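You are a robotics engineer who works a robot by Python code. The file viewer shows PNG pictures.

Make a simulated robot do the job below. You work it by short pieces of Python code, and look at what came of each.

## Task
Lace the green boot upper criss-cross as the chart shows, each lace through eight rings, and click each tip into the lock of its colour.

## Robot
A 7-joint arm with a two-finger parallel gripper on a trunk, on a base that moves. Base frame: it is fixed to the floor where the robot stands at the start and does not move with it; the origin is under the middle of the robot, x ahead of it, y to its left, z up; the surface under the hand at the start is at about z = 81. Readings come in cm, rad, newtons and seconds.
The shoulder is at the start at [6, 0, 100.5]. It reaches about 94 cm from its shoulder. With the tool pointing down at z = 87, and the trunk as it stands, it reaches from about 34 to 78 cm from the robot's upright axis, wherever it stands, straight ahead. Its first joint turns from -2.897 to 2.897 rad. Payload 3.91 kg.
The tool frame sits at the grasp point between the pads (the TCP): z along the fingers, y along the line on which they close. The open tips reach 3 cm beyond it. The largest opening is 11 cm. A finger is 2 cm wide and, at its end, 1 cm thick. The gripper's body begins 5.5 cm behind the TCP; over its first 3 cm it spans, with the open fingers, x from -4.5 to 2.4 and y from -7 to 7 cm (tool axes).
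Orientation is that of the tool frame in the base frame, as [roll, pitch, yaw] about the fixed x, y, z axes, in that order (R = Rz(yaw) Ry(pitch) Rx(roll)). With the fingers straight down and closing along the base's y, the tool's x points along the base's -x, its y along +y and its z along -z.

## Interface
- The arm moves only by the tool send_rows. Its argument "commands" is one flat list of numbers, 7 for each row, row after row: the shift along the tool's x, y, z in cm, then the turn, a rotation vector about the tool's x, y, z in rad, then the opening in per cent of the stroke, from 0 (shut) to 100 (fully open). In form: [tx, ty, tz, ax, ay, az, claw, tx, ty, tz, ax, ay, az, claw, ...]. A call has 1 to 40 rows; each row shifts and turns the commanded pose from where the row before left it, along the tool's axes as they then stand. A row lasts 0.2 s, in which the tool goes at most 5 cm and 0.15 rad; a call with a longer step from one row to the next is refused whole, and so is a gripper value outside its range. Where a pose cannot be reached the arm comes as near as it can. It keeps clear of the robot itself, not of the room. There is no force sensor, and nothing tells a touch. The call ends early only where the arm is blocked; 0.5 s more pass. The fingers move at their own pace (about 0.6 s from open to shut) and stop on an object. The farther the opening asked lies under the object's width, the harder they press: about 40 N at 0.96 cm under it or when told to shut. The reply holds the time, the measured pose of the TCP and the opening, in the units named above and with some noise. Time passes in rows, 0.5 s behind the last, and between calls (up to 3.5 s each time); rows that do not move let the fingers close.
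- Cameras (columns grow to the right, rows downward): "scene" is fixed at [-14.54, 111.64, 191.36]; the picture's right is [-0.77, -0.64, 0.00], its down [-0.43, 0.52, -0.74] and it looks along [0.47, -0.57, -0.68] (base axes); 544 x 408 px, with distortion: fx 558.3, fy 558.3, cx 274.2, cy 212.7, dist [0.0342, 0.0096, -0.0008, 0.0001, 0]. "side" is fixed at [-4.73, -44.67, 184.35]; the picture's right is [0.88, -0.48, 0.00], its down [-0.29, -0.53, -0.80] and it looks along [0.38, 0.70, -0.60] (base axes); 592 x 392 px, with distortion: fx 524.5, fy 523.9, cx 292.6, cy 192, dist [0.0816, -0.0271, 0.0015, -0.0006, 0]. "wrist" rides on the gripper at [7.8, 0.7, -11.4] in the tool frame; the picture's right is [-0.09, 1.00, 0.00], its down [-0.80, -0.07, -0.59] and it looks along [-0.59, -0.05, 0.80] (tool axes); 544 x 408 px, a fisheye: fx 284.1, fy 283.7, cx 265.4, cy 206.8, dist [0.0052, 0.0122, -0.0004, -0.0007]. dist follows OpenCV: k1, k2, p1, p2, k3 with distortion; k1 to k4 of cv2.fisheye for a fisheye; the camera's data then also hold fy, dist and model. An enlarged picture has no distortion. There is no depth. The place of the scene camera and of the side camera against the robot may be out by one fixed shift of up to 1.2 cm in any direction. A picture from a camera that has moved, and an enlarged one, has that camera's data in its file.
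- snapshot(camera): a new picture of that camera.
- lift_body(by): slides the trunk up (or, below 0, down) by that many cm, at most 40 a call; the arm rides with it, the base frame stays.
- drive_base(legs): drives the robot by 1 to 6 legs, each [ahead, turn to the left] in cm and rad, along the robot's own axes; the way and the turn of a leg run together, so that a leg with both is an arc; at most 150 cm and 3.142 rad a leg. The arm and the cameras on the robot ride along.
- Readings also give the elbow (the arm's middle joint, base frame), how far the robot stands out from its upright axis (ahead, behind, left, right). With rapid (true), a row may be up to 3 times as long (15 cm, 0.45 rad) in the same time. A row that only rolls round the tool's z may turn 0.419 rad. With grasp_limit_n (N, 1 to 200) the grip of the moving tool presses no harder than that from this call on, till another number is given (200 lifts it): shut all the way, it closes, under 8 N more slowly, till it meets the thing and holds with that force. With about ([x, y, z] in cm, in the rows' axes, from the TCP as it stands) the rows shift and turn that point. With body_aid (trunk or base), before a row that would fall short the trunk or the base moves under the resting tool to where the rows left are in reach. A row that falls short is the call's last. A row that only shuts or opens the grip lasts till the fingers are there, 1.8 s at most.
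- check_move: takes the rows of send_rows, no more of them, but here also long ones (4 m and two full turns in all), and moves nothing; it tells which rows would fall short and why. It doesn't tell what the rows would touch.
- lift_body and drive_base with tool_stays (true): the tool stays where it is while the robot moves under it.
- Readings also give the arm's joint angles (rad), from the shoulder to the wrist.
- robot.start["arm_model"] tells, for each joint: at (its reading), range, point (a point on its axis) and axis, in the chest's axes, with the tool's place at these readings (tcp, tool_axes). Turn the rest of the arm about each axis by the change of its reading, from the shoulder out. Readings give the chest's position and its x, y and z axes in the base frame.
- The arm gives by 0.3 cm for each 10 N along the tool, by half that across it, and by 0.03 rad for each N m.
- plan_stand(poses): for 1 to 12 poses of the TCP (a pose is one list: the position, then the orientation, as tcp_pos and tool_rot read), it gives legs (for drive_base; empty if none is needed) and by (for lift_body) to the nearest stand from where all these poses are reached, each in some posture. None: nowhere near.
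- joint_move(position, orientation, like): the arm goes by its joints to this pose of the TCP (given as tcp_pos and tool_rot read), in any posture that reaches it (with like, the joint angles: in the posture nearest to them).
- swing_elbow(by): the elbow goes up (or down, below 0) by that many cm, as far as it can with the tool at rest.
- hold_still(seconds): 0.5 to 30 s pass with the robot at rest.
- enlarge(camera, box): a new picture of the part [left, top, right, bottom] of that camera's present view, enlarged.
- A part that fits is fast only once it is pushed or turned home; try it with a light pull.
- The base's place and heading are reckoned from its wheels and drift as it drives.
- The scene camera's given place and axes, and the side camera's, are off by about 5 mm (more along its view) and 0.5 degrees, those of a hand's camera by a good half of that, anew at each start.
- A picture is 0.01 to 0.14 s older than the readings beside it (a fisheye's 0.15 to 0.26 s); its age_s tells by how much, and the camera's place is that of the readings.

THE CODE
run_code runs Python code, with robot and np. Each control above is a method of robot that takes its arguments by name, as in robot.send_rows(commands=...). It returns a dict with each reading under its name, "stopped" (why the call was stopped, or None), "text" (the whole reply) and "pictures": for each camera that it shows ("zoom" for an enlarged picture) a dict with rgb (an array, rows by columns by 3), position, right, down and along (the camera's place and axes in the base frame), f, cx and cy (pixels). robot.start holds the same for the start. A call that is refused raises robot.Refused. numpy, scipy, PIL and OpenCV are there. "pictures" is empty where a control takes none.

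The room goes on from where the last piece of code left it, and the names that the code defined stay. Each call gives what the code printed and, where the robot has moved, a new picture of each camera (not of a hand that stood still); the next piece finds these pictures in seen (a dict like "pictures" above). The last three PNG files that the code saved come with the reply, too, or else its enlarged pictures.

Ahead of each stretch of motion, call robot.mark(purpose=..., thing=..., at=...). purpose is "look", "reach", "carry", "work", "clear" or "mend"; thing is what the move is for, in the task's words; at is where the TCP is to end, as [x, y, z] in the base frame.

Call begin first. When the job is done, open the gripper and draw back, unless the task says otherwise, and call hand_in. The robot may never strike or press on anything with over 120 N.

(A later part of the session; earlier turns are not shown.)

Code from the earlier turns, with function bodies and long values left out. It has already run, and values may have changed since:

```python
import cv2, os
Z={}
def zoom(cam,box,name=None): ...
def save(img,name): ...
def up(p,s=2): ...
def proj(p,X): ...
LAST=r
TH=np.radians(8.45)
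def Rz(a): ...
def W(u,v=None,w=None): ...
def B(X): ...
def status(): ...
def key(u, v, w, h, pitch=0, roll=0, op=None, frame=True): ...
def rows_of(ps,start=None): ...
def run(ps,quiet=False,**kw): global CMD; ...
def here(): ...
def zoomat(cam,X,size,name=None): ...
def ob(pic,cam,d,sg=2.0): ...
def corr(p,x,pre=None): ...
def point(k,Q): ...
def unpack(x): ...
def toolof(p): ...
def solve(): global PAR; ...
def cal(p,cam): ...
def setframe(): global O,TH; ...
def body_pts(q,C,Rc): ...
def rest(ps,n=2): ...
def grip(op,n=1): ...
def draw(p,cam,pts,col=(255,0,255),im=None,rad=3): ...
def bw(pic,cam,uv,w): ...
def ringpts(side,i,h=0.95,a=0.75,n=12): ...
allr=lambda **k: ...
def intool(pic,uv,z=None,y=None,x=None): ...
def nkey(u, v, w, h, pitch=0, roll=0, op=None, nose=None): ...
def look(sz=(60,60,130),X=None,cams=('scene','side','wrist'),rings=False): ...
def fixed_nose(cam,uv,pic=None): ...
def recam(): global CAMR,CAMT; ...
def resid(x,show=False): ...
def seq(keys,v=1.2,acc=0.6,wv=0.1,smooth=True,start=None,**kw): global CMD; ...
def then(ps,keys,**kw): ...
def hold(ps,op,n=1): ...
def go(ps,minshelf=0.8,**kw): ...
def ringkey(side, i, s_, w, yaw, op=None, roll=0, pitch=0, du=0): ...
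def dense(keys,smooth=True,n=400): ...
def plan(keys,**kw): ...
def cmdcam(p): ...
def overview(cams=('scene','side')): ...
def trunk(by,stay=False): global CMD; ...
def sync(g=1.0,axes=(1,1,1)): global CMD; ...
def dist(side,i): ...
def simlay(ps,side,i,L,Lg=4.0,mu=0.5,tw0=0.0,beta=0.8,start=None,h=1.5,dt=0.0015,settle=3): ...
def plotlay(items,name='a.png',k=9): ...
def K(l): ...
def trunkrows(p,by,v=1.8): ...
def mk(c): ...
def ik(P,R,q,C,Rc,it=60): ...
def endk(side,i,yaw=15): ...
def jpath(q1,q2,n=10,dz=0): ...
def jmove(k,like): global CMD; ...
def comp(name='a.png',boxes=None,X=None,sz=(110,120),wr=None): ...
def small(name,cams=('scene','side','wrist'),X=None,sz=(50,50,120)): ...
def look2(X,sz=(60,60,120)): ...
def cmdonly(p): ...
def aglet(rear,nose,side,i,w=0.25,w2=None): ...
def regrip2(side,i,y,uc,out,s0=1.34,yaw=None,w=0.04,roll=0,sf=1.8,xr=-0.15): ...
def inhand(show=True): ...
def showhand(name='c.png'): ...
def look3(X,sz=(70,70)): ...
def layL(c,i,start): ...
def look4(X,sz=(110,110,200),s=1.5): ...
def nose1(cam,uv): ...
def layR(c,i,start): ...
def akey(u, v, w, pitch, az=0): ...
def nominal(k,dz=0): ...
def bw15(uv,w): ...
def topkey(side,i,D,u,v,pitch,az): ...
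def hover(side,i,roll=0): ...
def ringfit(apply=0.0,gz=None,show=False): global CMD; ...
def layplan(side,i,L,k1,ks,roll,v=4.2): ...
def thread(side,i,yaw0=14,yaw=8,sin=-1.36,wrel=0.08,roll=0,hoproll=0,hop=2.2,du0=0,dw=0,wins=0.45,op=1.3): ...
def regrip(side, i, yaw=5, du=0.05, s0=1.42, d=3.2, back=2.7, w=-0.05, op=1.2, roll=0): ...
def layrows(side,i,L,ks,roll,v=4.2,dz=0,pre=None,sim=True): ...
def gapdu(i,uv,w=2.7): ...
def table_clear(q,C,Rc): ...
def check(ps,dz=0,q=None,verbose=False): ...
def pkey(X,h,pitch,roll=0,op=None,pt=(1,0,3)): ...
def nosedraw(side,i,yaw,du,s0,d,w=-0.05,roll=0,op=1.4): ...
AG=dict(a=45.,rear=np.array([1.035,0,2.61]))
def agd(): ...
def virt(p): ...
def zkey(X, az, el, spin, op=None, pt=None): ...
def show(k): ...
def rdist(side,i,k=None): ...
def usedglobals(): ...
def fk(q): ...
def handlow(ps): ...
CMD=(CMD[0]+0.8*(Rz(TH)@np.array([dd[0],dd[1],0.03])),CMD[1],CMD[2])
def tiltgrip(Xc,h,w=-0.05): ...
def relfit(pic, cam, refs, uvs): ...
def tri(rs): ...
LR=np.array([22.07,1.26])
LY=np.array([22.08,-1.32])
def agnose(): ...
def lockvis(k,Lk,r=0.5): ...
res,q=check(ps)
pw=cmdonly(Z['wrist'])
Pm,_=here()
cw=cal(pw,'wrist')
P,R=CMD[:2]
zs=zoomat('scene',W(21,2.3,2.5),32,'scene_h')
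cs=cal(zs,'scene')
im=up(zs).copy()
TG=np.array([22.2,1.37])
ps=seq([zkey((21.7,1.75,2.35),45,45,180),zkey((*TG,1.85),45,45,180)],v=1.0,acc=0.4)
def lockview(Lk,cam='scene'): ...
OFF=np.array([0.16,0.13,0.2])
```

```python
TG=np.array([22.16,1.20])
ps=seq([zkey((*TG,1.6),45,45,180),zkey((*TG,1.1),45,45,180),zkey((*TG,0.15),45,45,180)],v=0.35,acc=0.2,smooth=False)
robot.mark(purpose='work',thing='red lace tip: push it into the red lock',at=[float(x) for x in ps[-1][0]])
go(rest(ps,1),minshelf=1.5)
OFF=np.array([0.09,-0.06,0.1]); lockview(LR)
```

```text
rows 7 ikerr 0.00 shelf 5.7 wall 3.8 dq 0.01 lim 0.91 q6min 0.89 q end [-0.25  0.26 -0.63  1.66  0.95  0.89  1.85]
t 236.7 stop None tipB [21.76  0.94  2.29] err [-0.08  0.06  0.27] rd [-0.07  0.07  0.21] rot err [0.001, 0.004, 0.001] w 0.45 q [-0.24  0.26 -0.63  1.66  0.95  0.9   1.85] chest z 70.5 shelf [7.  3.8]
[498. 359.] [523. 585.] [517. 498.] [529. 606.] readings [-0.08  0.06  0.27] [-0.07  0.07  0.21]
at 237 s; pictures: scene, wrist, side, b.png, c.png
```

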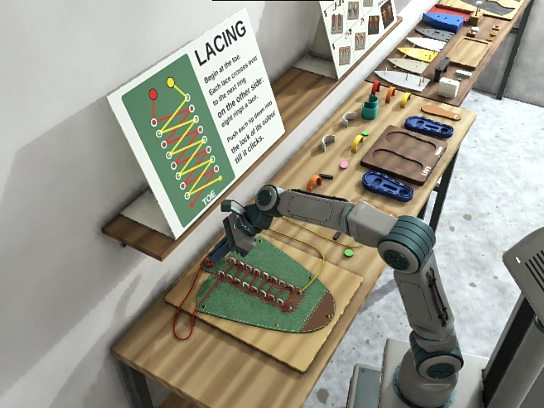

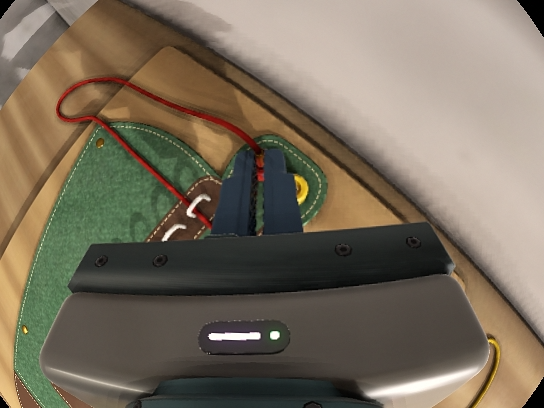

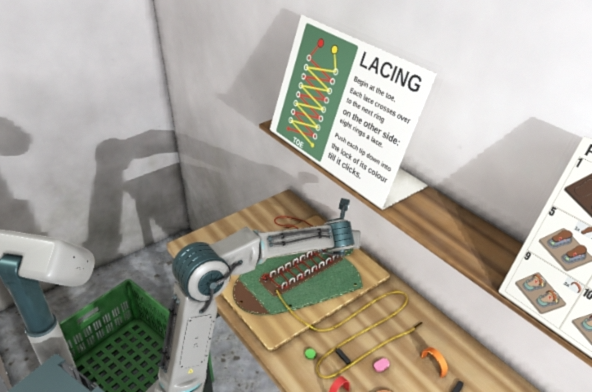

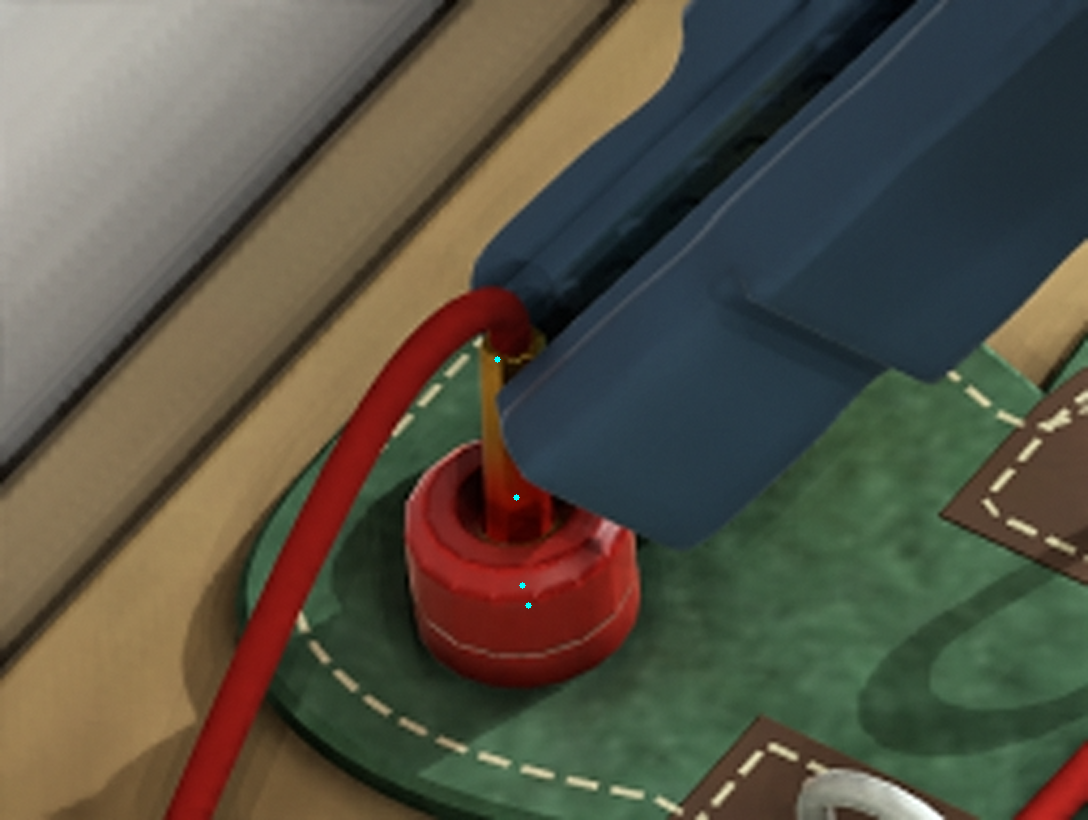

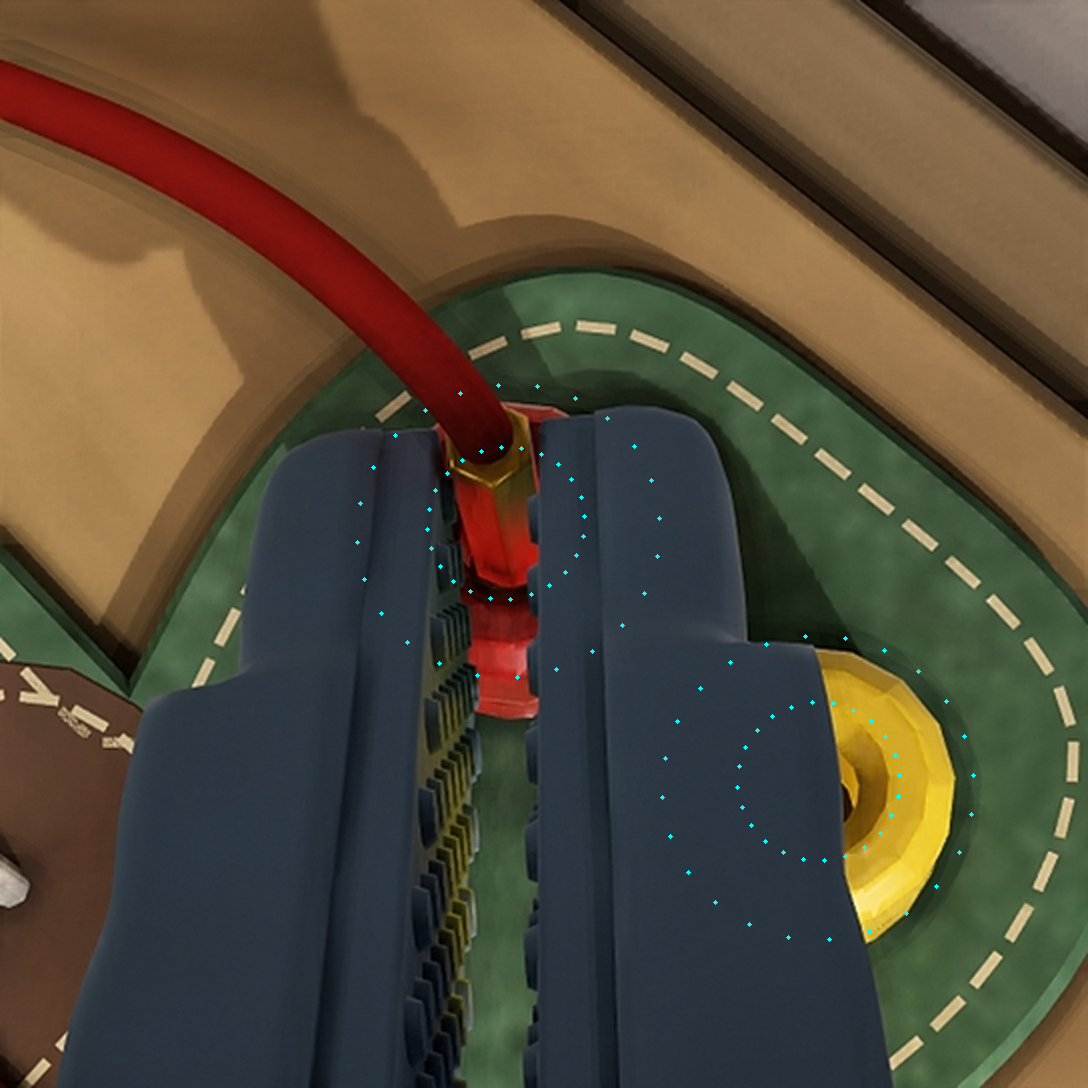

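```python
ps=seq([zkey((22.14,1.22,-0.25),45,45,180)],v=0.2,acc=0.2,smooth=False)
go(rest(ps,1),minshelf=1.5,grasp_limit_n=25)
OFF=np.array([0.09,-0.06,-0.3]); lockview(LR)
```

```text
rows 4 ikerr 0.00 shelf 7.3 wall 3.8 dq 0.00 lim 0.90 q6min 0.89 q end [-0.24  0.26 -0.63  1.67  0.96  0.89  1.84]
t 237.6 stop None tipB [21.65  0.95  2.3 ] err [-0.18  0.03  0.66] rd [-0.1  -0.06  0.43] rot err [-0.001, 0.014, 0.001] w 0.44 q [-0.24  0.26 -0.62  1.67  0.96  0.89  1.83] chest z 70.5 shelf [7.3 3.8]
[502. 394.] [527. 620.] [517. 498.] [529. 606.] readings [-0.18  0.03  0.66] [-0.1  -0.06  0.43]
at 238 s; pictures: scene, wrist, side, b.png, c.png
```

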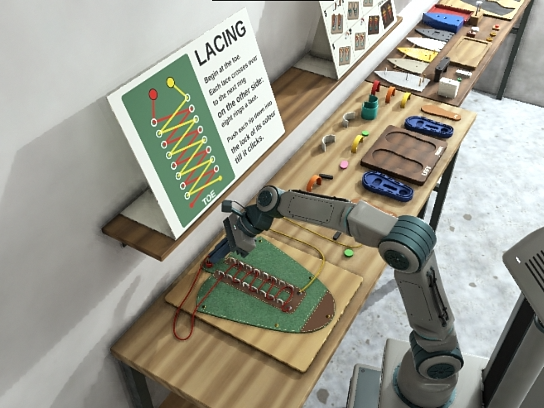

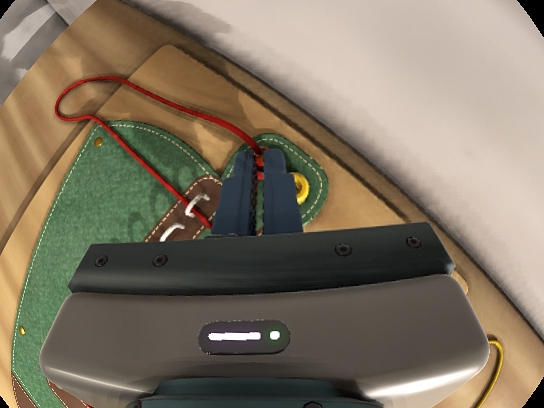

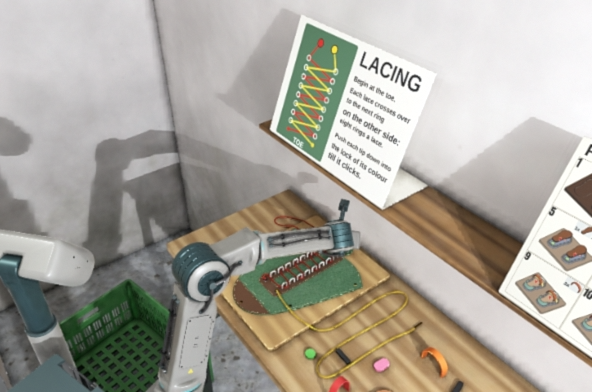

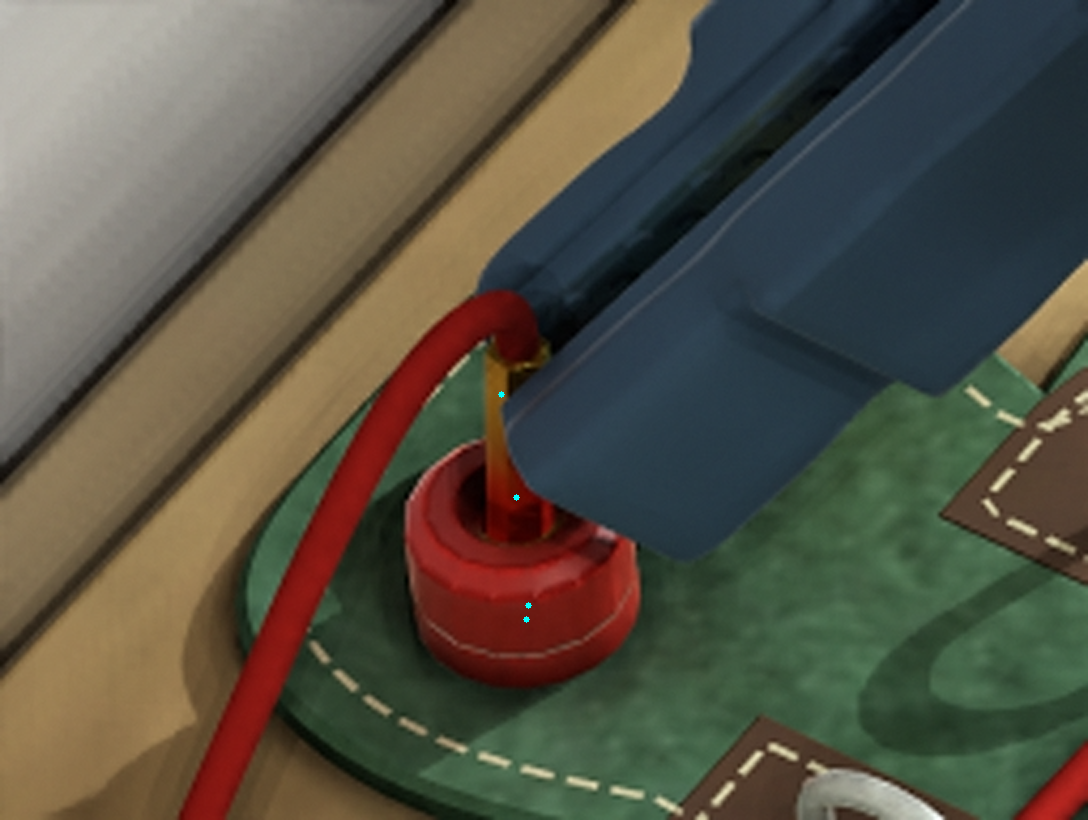

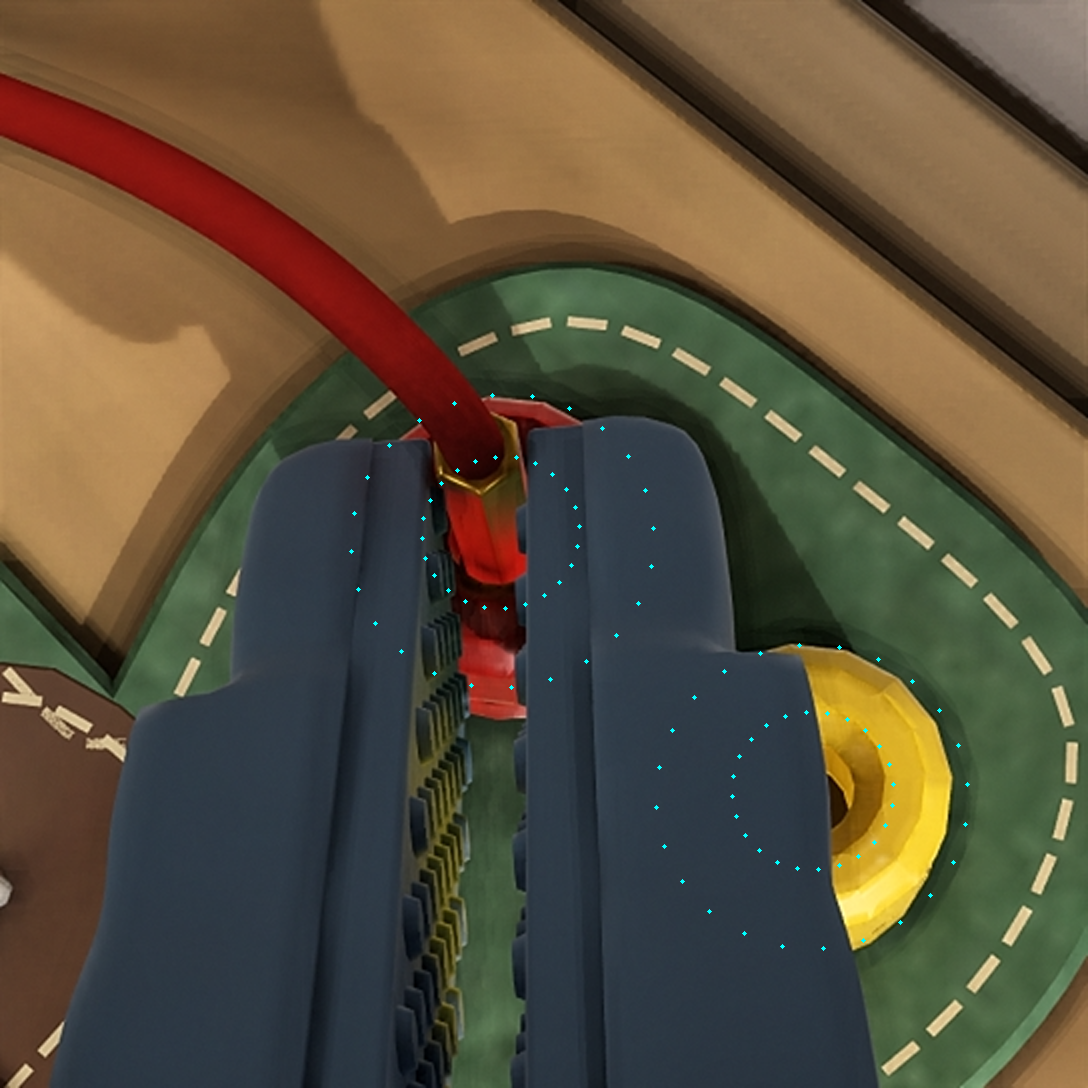

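```python
robot.mark(purpose='work',thing='red lace tip: light pull to check the red lock',at=[float(x) for x in zkey((22.13,1.24,0.8),45,45,180)[0]])
k1=zkey((22.13,1.24,0.4),45,45,180,op=0); k2=zkey((22.13,1.24,0.8),45,45,180,op=0)
run(seq([k1],v=0.35,acc=0.3,v1=0.3),quiet=True)
run([k1]+seq([k2],v=0.15,acc=0.2,start=k1),grasp_limit_n=4)
OFF=np.array([0.05,-0.03,0.0]); lockview(LR)
```

```text
t 239.6 stop None tipB [21.85  1.12  2.53] err [ 0.06  0.21 -0.12] rd [ 0.02  0.06 -0.14] rot err [0.001, -0.005, 0.002] w 0.49 q [-0.25  0.26 -0.63  1.64  0.93  0.91  1.87] chest z 70.5 shelf [6.6 3.6]
[492. 310.] [517. 538.] [517. 498.] [529. 606.] readings [ 0.06  0.21 -0.12] [ 0.02  0.06 -0.14]
at 240 s; pictures: scene, wrist, side, b.png, c.png
```

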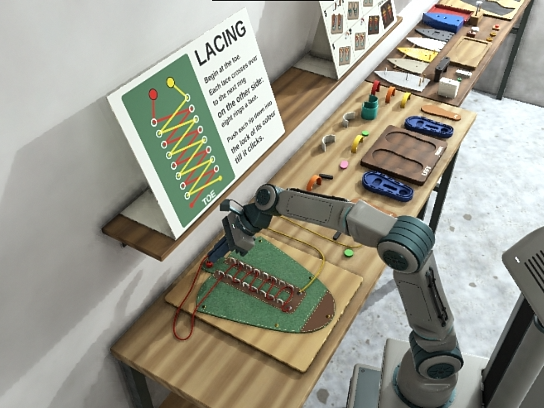

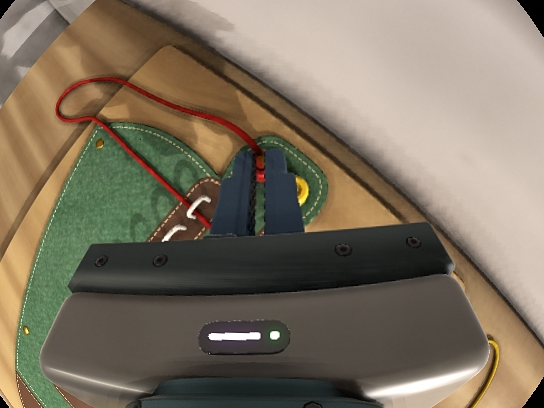

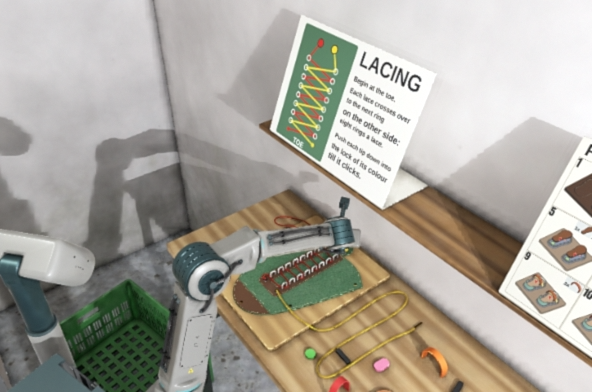

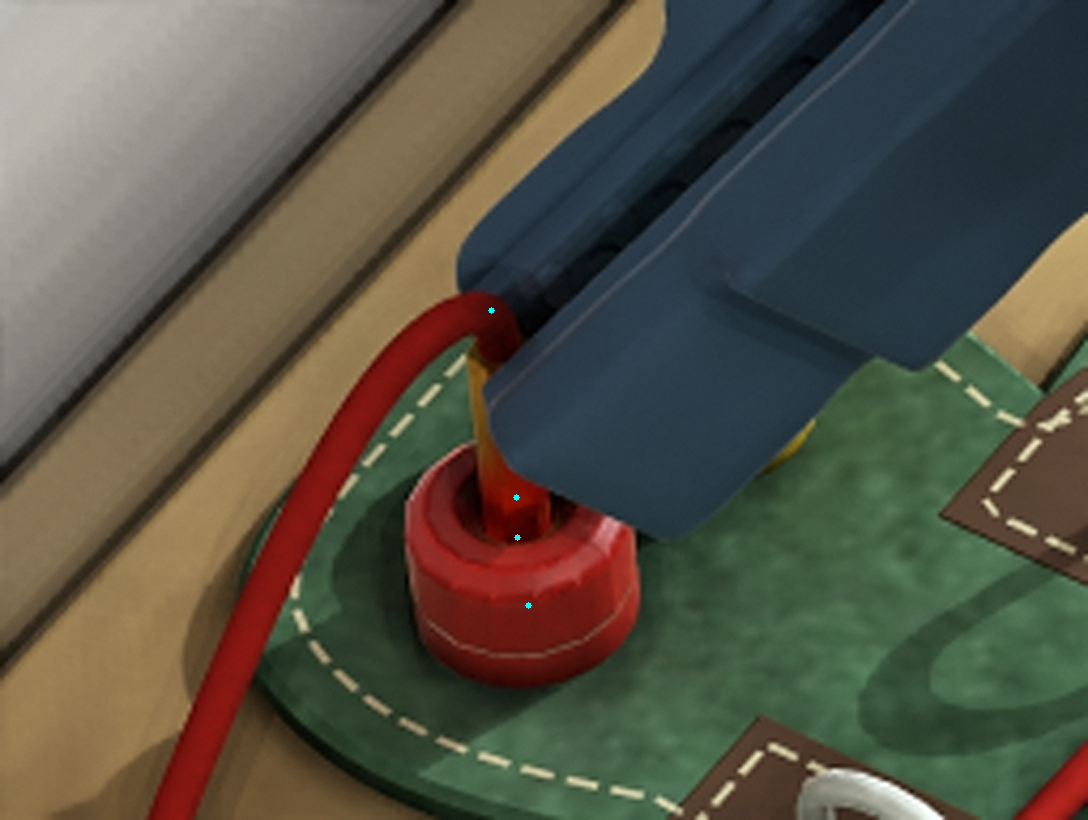

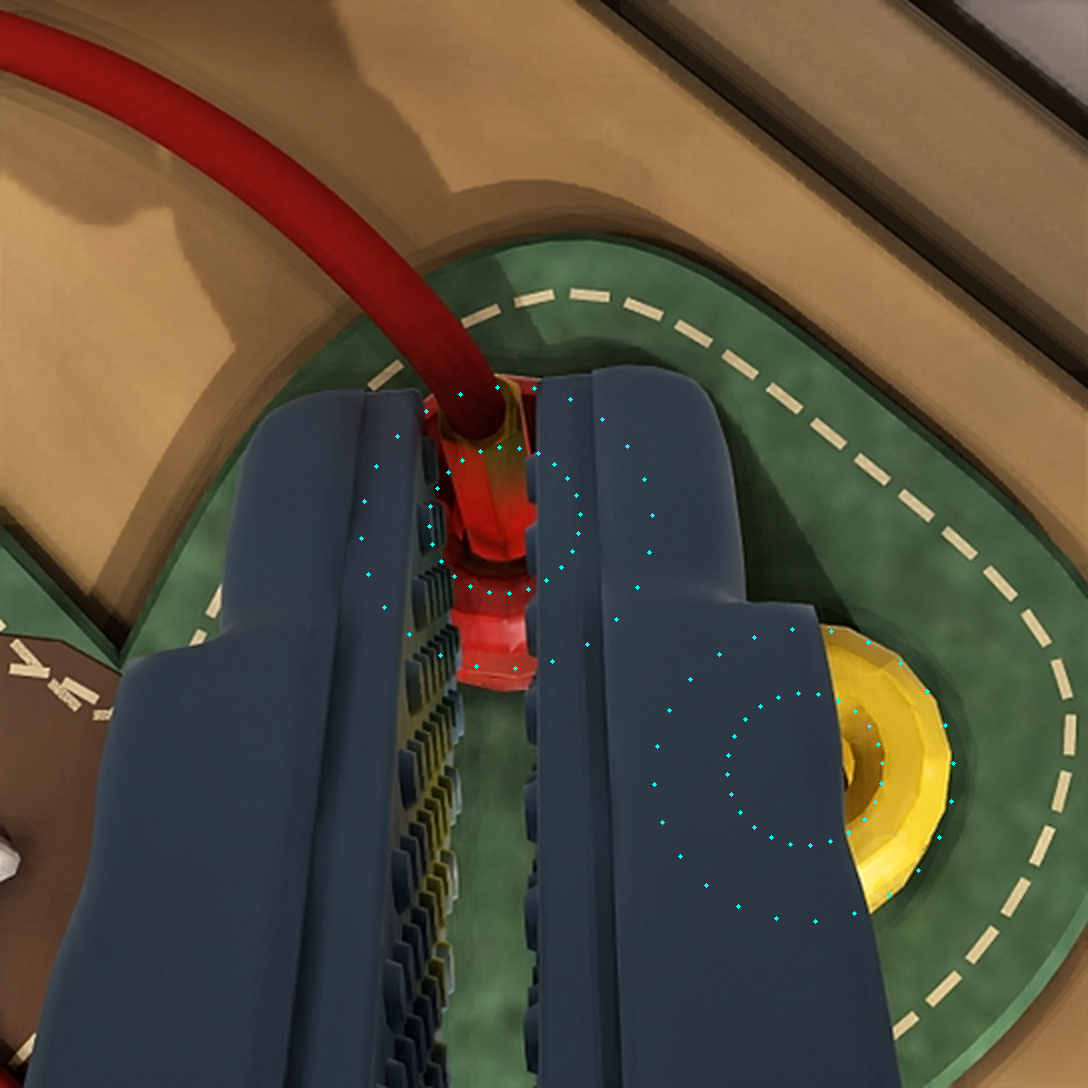

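```python
r=robot.snapshot(camera='wrist'); print(r['text'][:900])
lockview(LR)
```

```text
taken
[492. 310.] [517. 538.] [517. 498.] [529. 606.] readings [ 0.06  0.21 -0.12] [ 0.02  0.06 -0.14]
at 240 s; pictures: b.png, c.png
```

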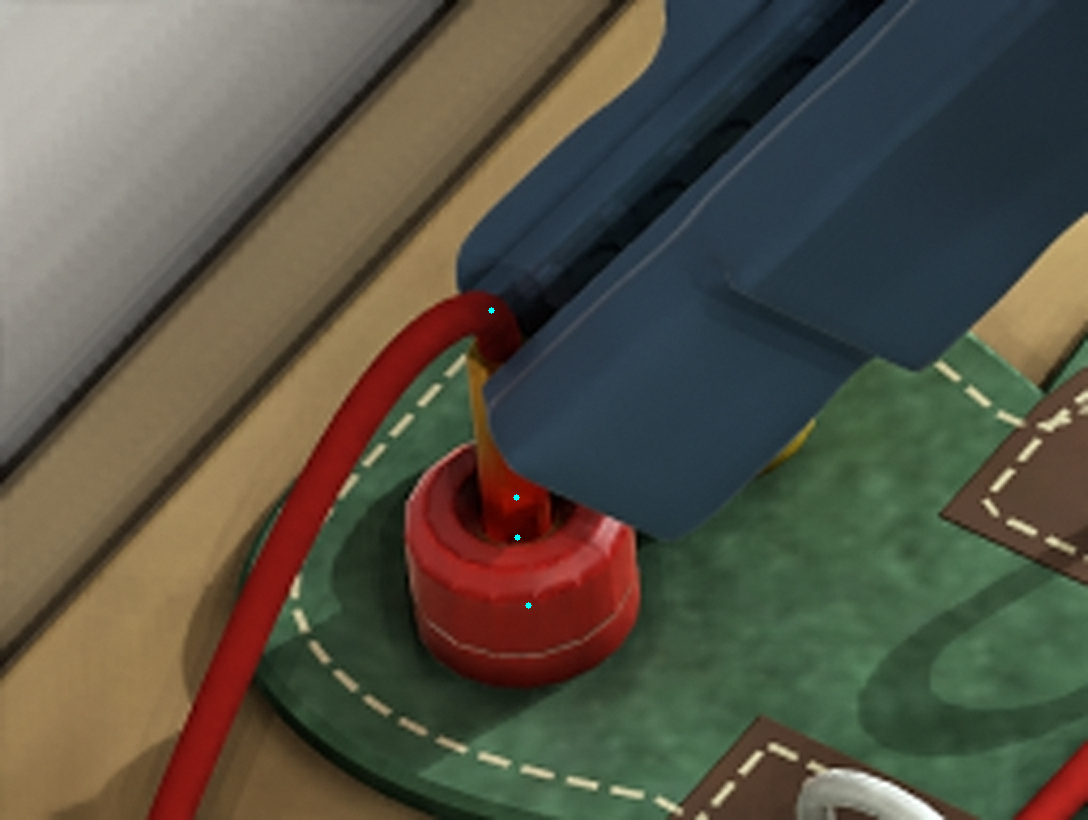

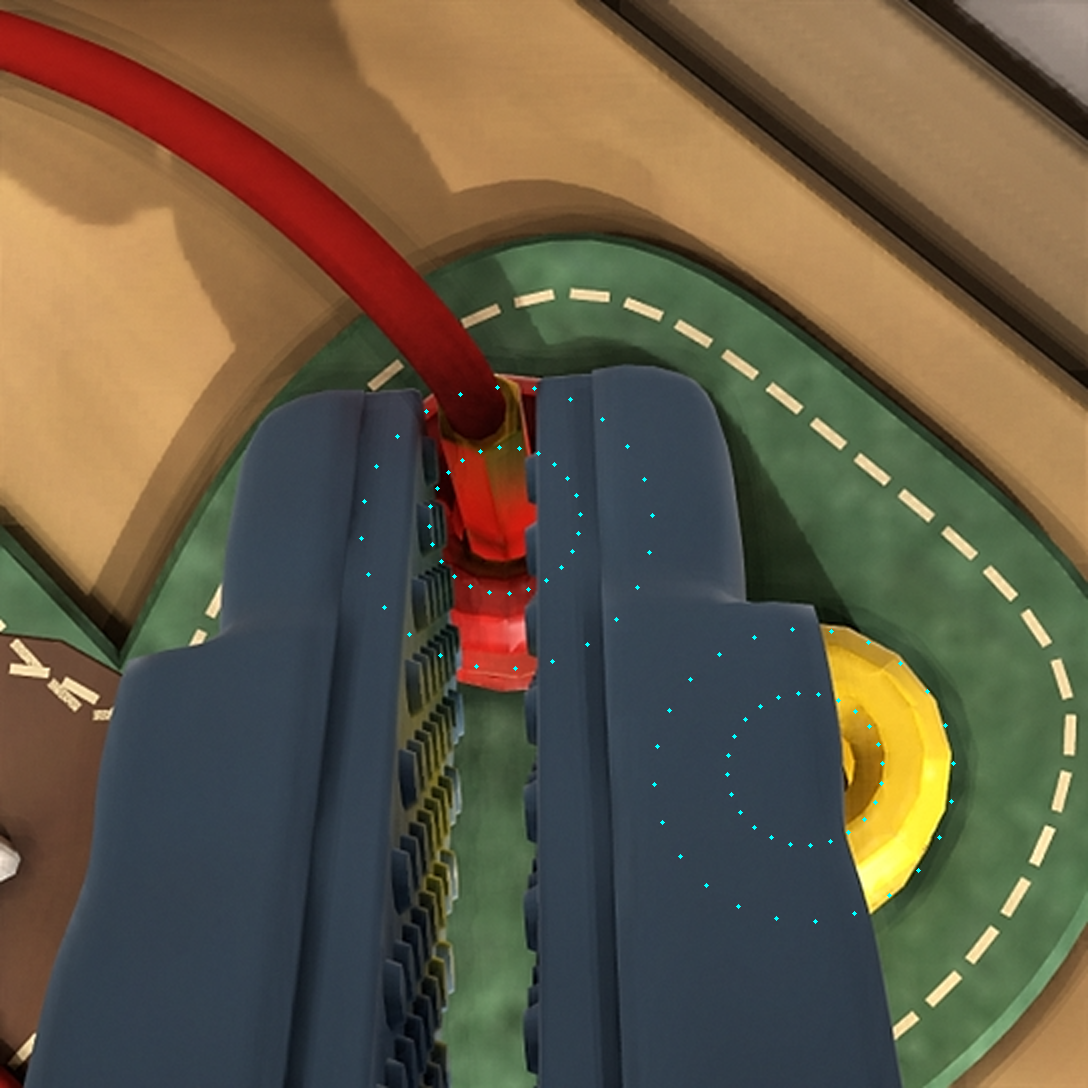

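```python
k2=zkey((22.11,1.20,1.05),45,45,180,op=0)
run([CMD]+seq([k2],v=0.12,acc=0.2),grasp_limit_n=6)
lockview(LR)
```

```text
t 241.0 stop None tipB [21.69  1.03  2.75] err [-0.09  0.16 -0.15] rd [-0.16  0.03 -0.13] rot err [-0.001, -0.004, 0.002] w 0.01 q [-0.25  0.26 -0.63  1.64  0.93  0.91  1.87] chest z 70.5 shelf [6.3 3.8]
[494. 288.] [520. 516.] [517. 498.] [529. 606.] readings [-0.1   0.17 -0.15] [-0.16  0.03 -0.13]
at 241 s; pictures: scene, wrist, side, b.png, c.png
```

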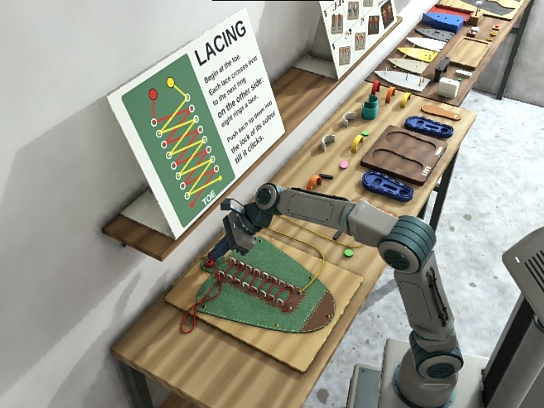

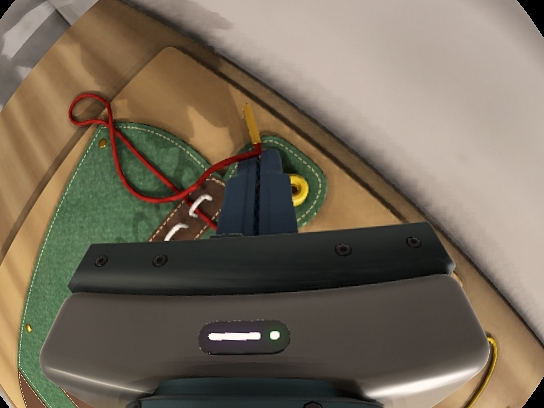

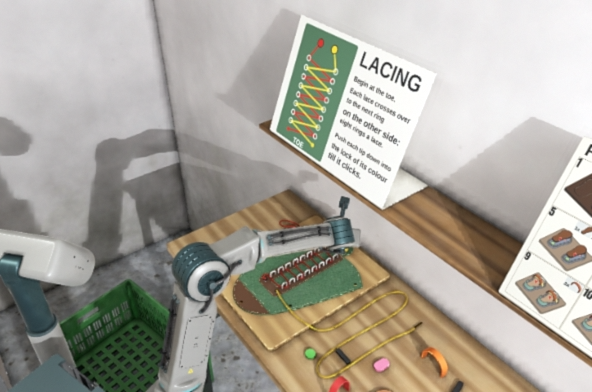

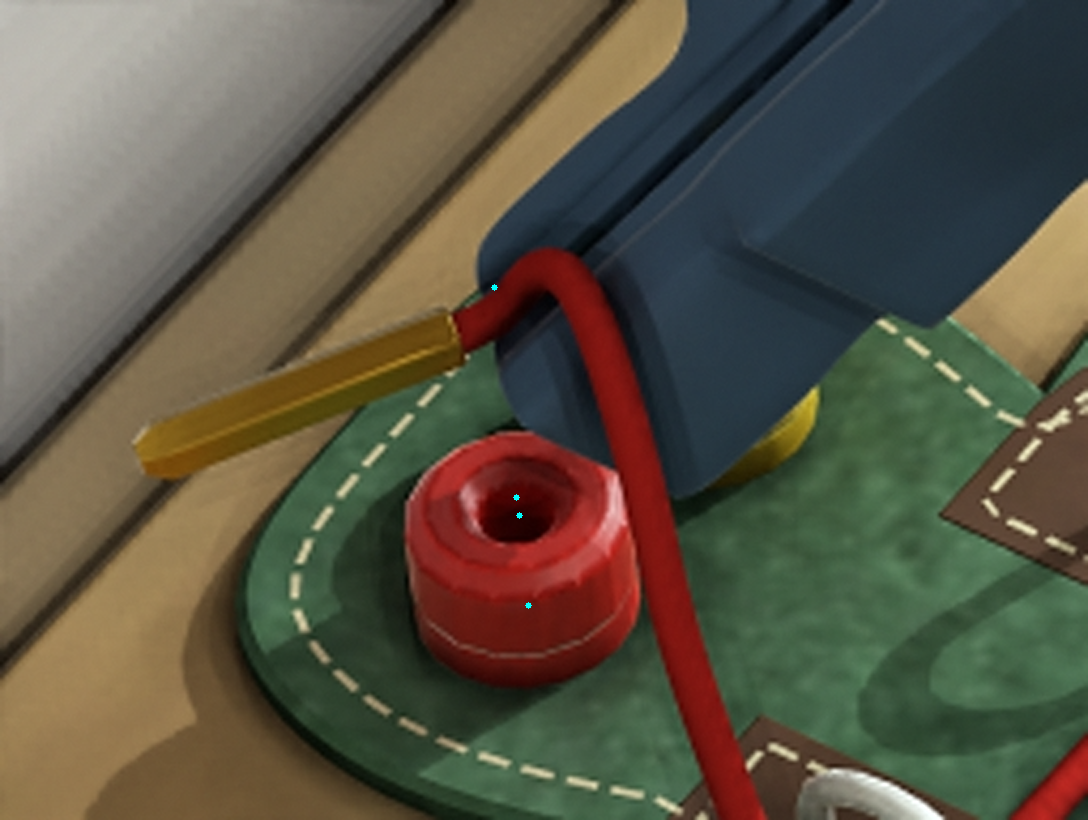

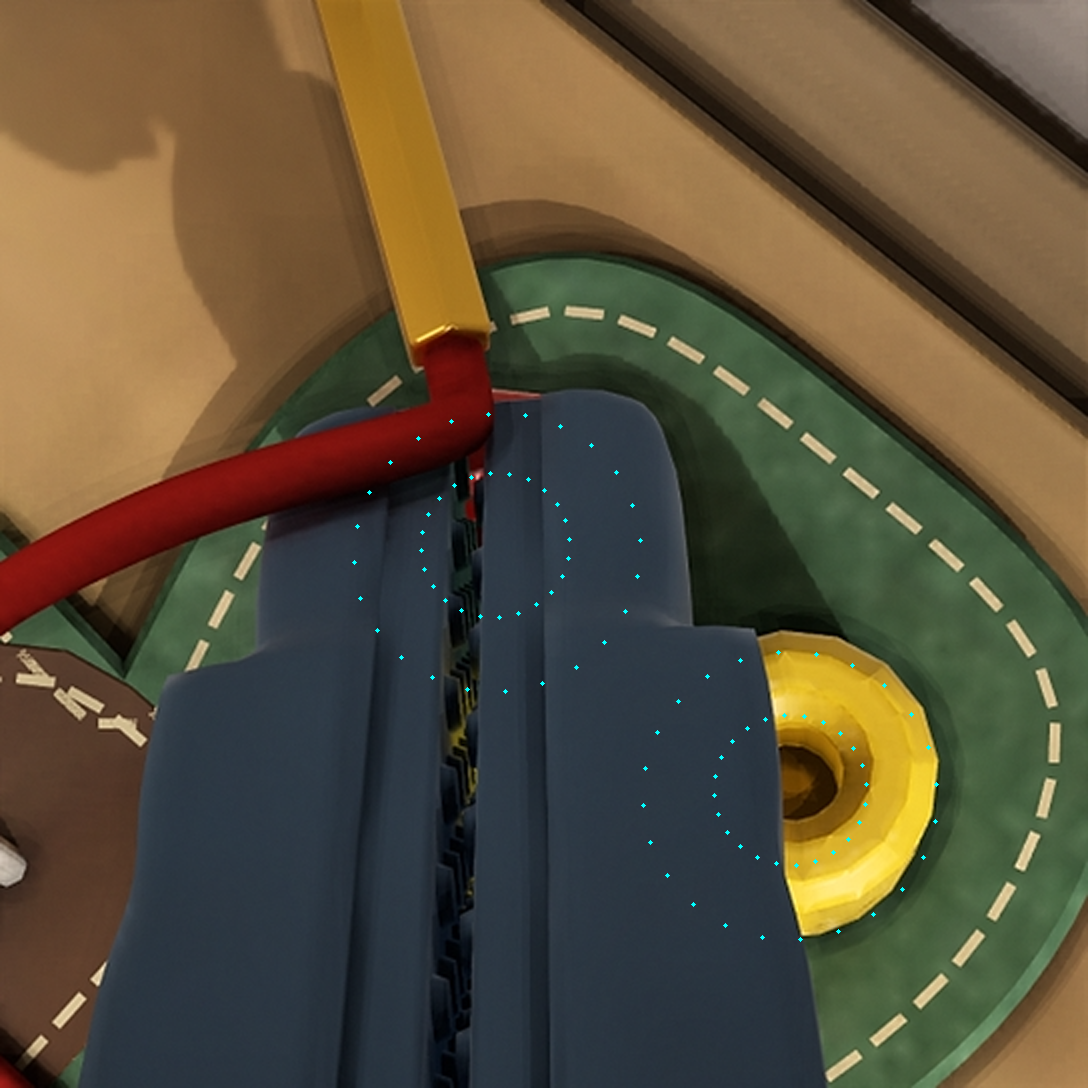

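```python
a=zoomat('scene',W(17,10,1),140,'sc'); save(up(a),'a.png')
b=zoomat('side',W(10,0,1),130,'sd'); save(up(b),'b.png')
c=zoom('wrist',[40,50,340,290],'wrist'); save(up(c),'c.png')
```

```text
at 241 s; pictures: a.png, b.png, c.png
```

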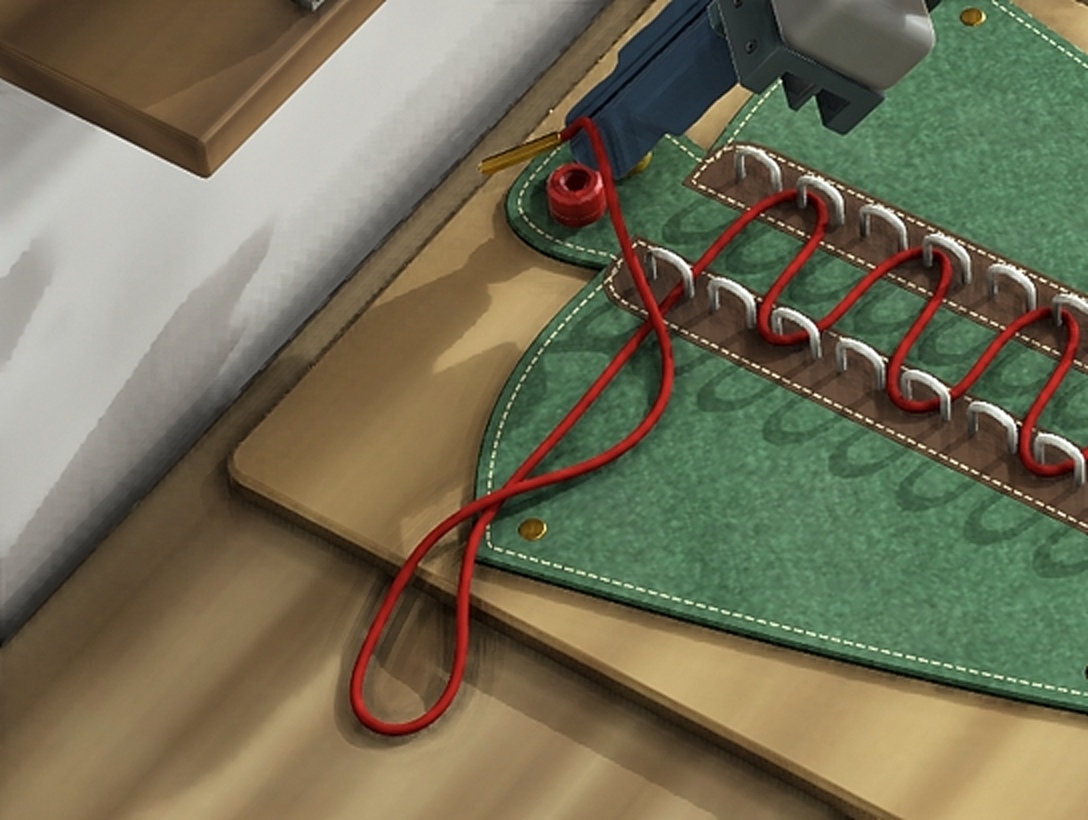

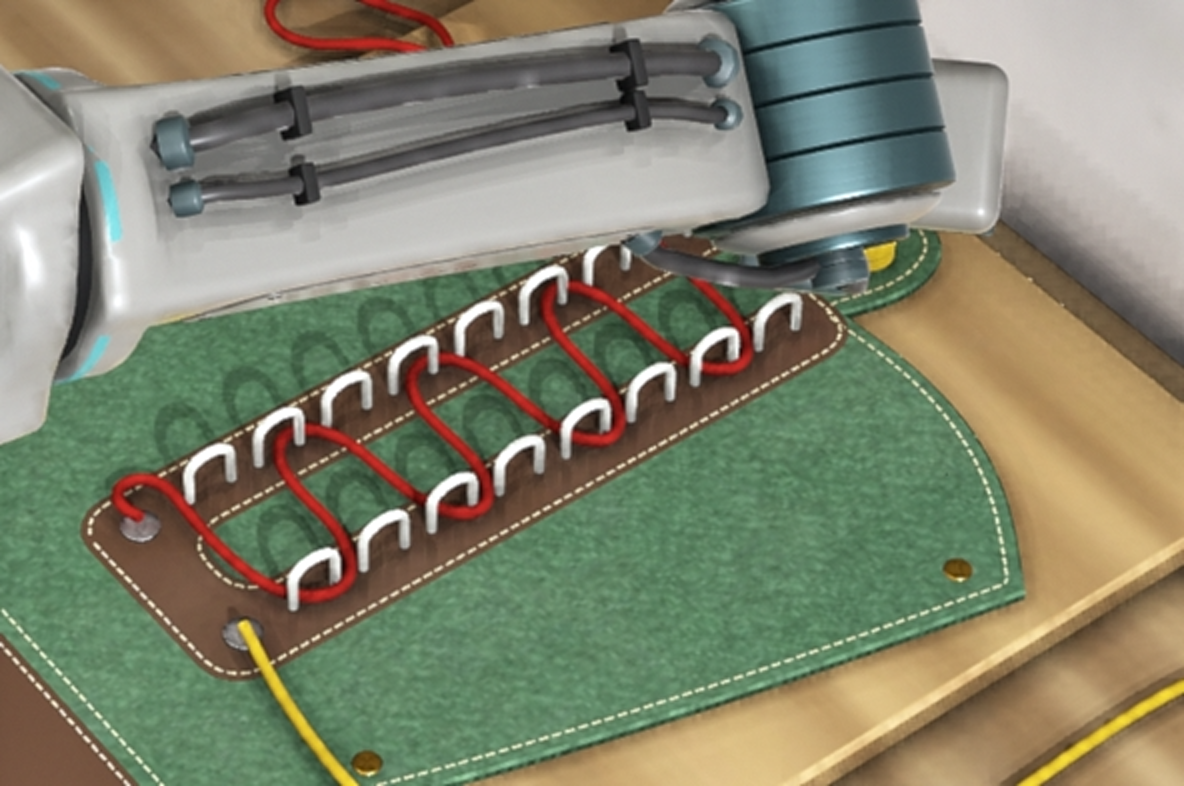

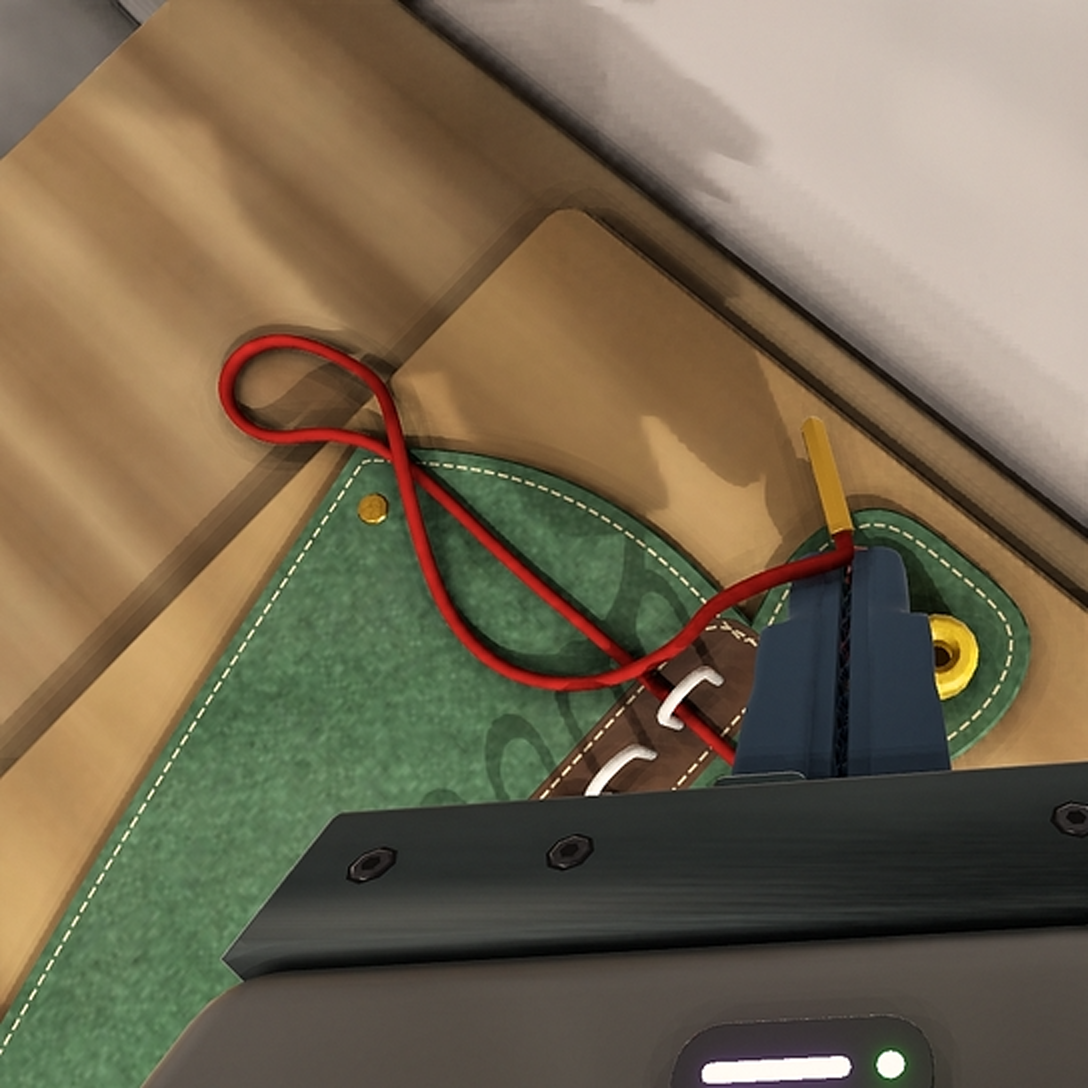

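```python
print(B(CMD[0]+CMD[1]@np.array([1,0,3])))
ck=lambda X,az,el,spin,op=None: zkey(X,az,el,spin,op,pt=(1,0,3))
ps=seq([ck((22.0,4.2,3.3),45,51,180),ck((21.5,6.8,2.0),45,59,180),ck((21.4,7.5,1.25),45,62,180)],v=1.2,acc=0.4,wv=0.08)
ps=hold(rest(ps,1),1.4); ps=rest(ps,1); print(handlow(ps))
robot.mark(purpose='mend',thing='red lace tip: set it down on the board to grip it anew',at=[float(x) for x in ps[-1][0]])
go(ps,minshelf=1.5)
a=zoomat('scene',W(20,8,1),100,'sc'); save(up(a),'a.png')
c=zoom('wrist',[120,30,380,260],'wrist'); save(up(c),'c.png')
```

```text
[22.28  1.38  3.62]
(array([6. , 6.2, 6.5, 6.6, 6.5, 6.3, 6.2, 6.2, 6.2, 6.2]), array([2.2, 2.1, 2. , 1.7, 1.2, 0.7, 0.3, 0.3, 0.3, 0.3]))
rows 10 ikerr 0.00 shelf 4.1 wall 2.7 dq 0.07 lim 0.74 q6min 0.91 q end [-0.42  0.38 -0.68  1.44  0.61  1.07  2.27]
t 243.5 stop None tipB [20.69  6.92  0.61] err [-0.09  0.04 -0.17] rd [ 0.06  0.   -0.23] rot err [0.002, 0.002, 0.005] w 1.38 q [-0.41  0.38 -0.67  1.44  0.61  1.07  2.26] chest z 70.5 shelf [4.5 2.6]
at 244 s; pictures: scene, wrist, side, a.png, c.png
```

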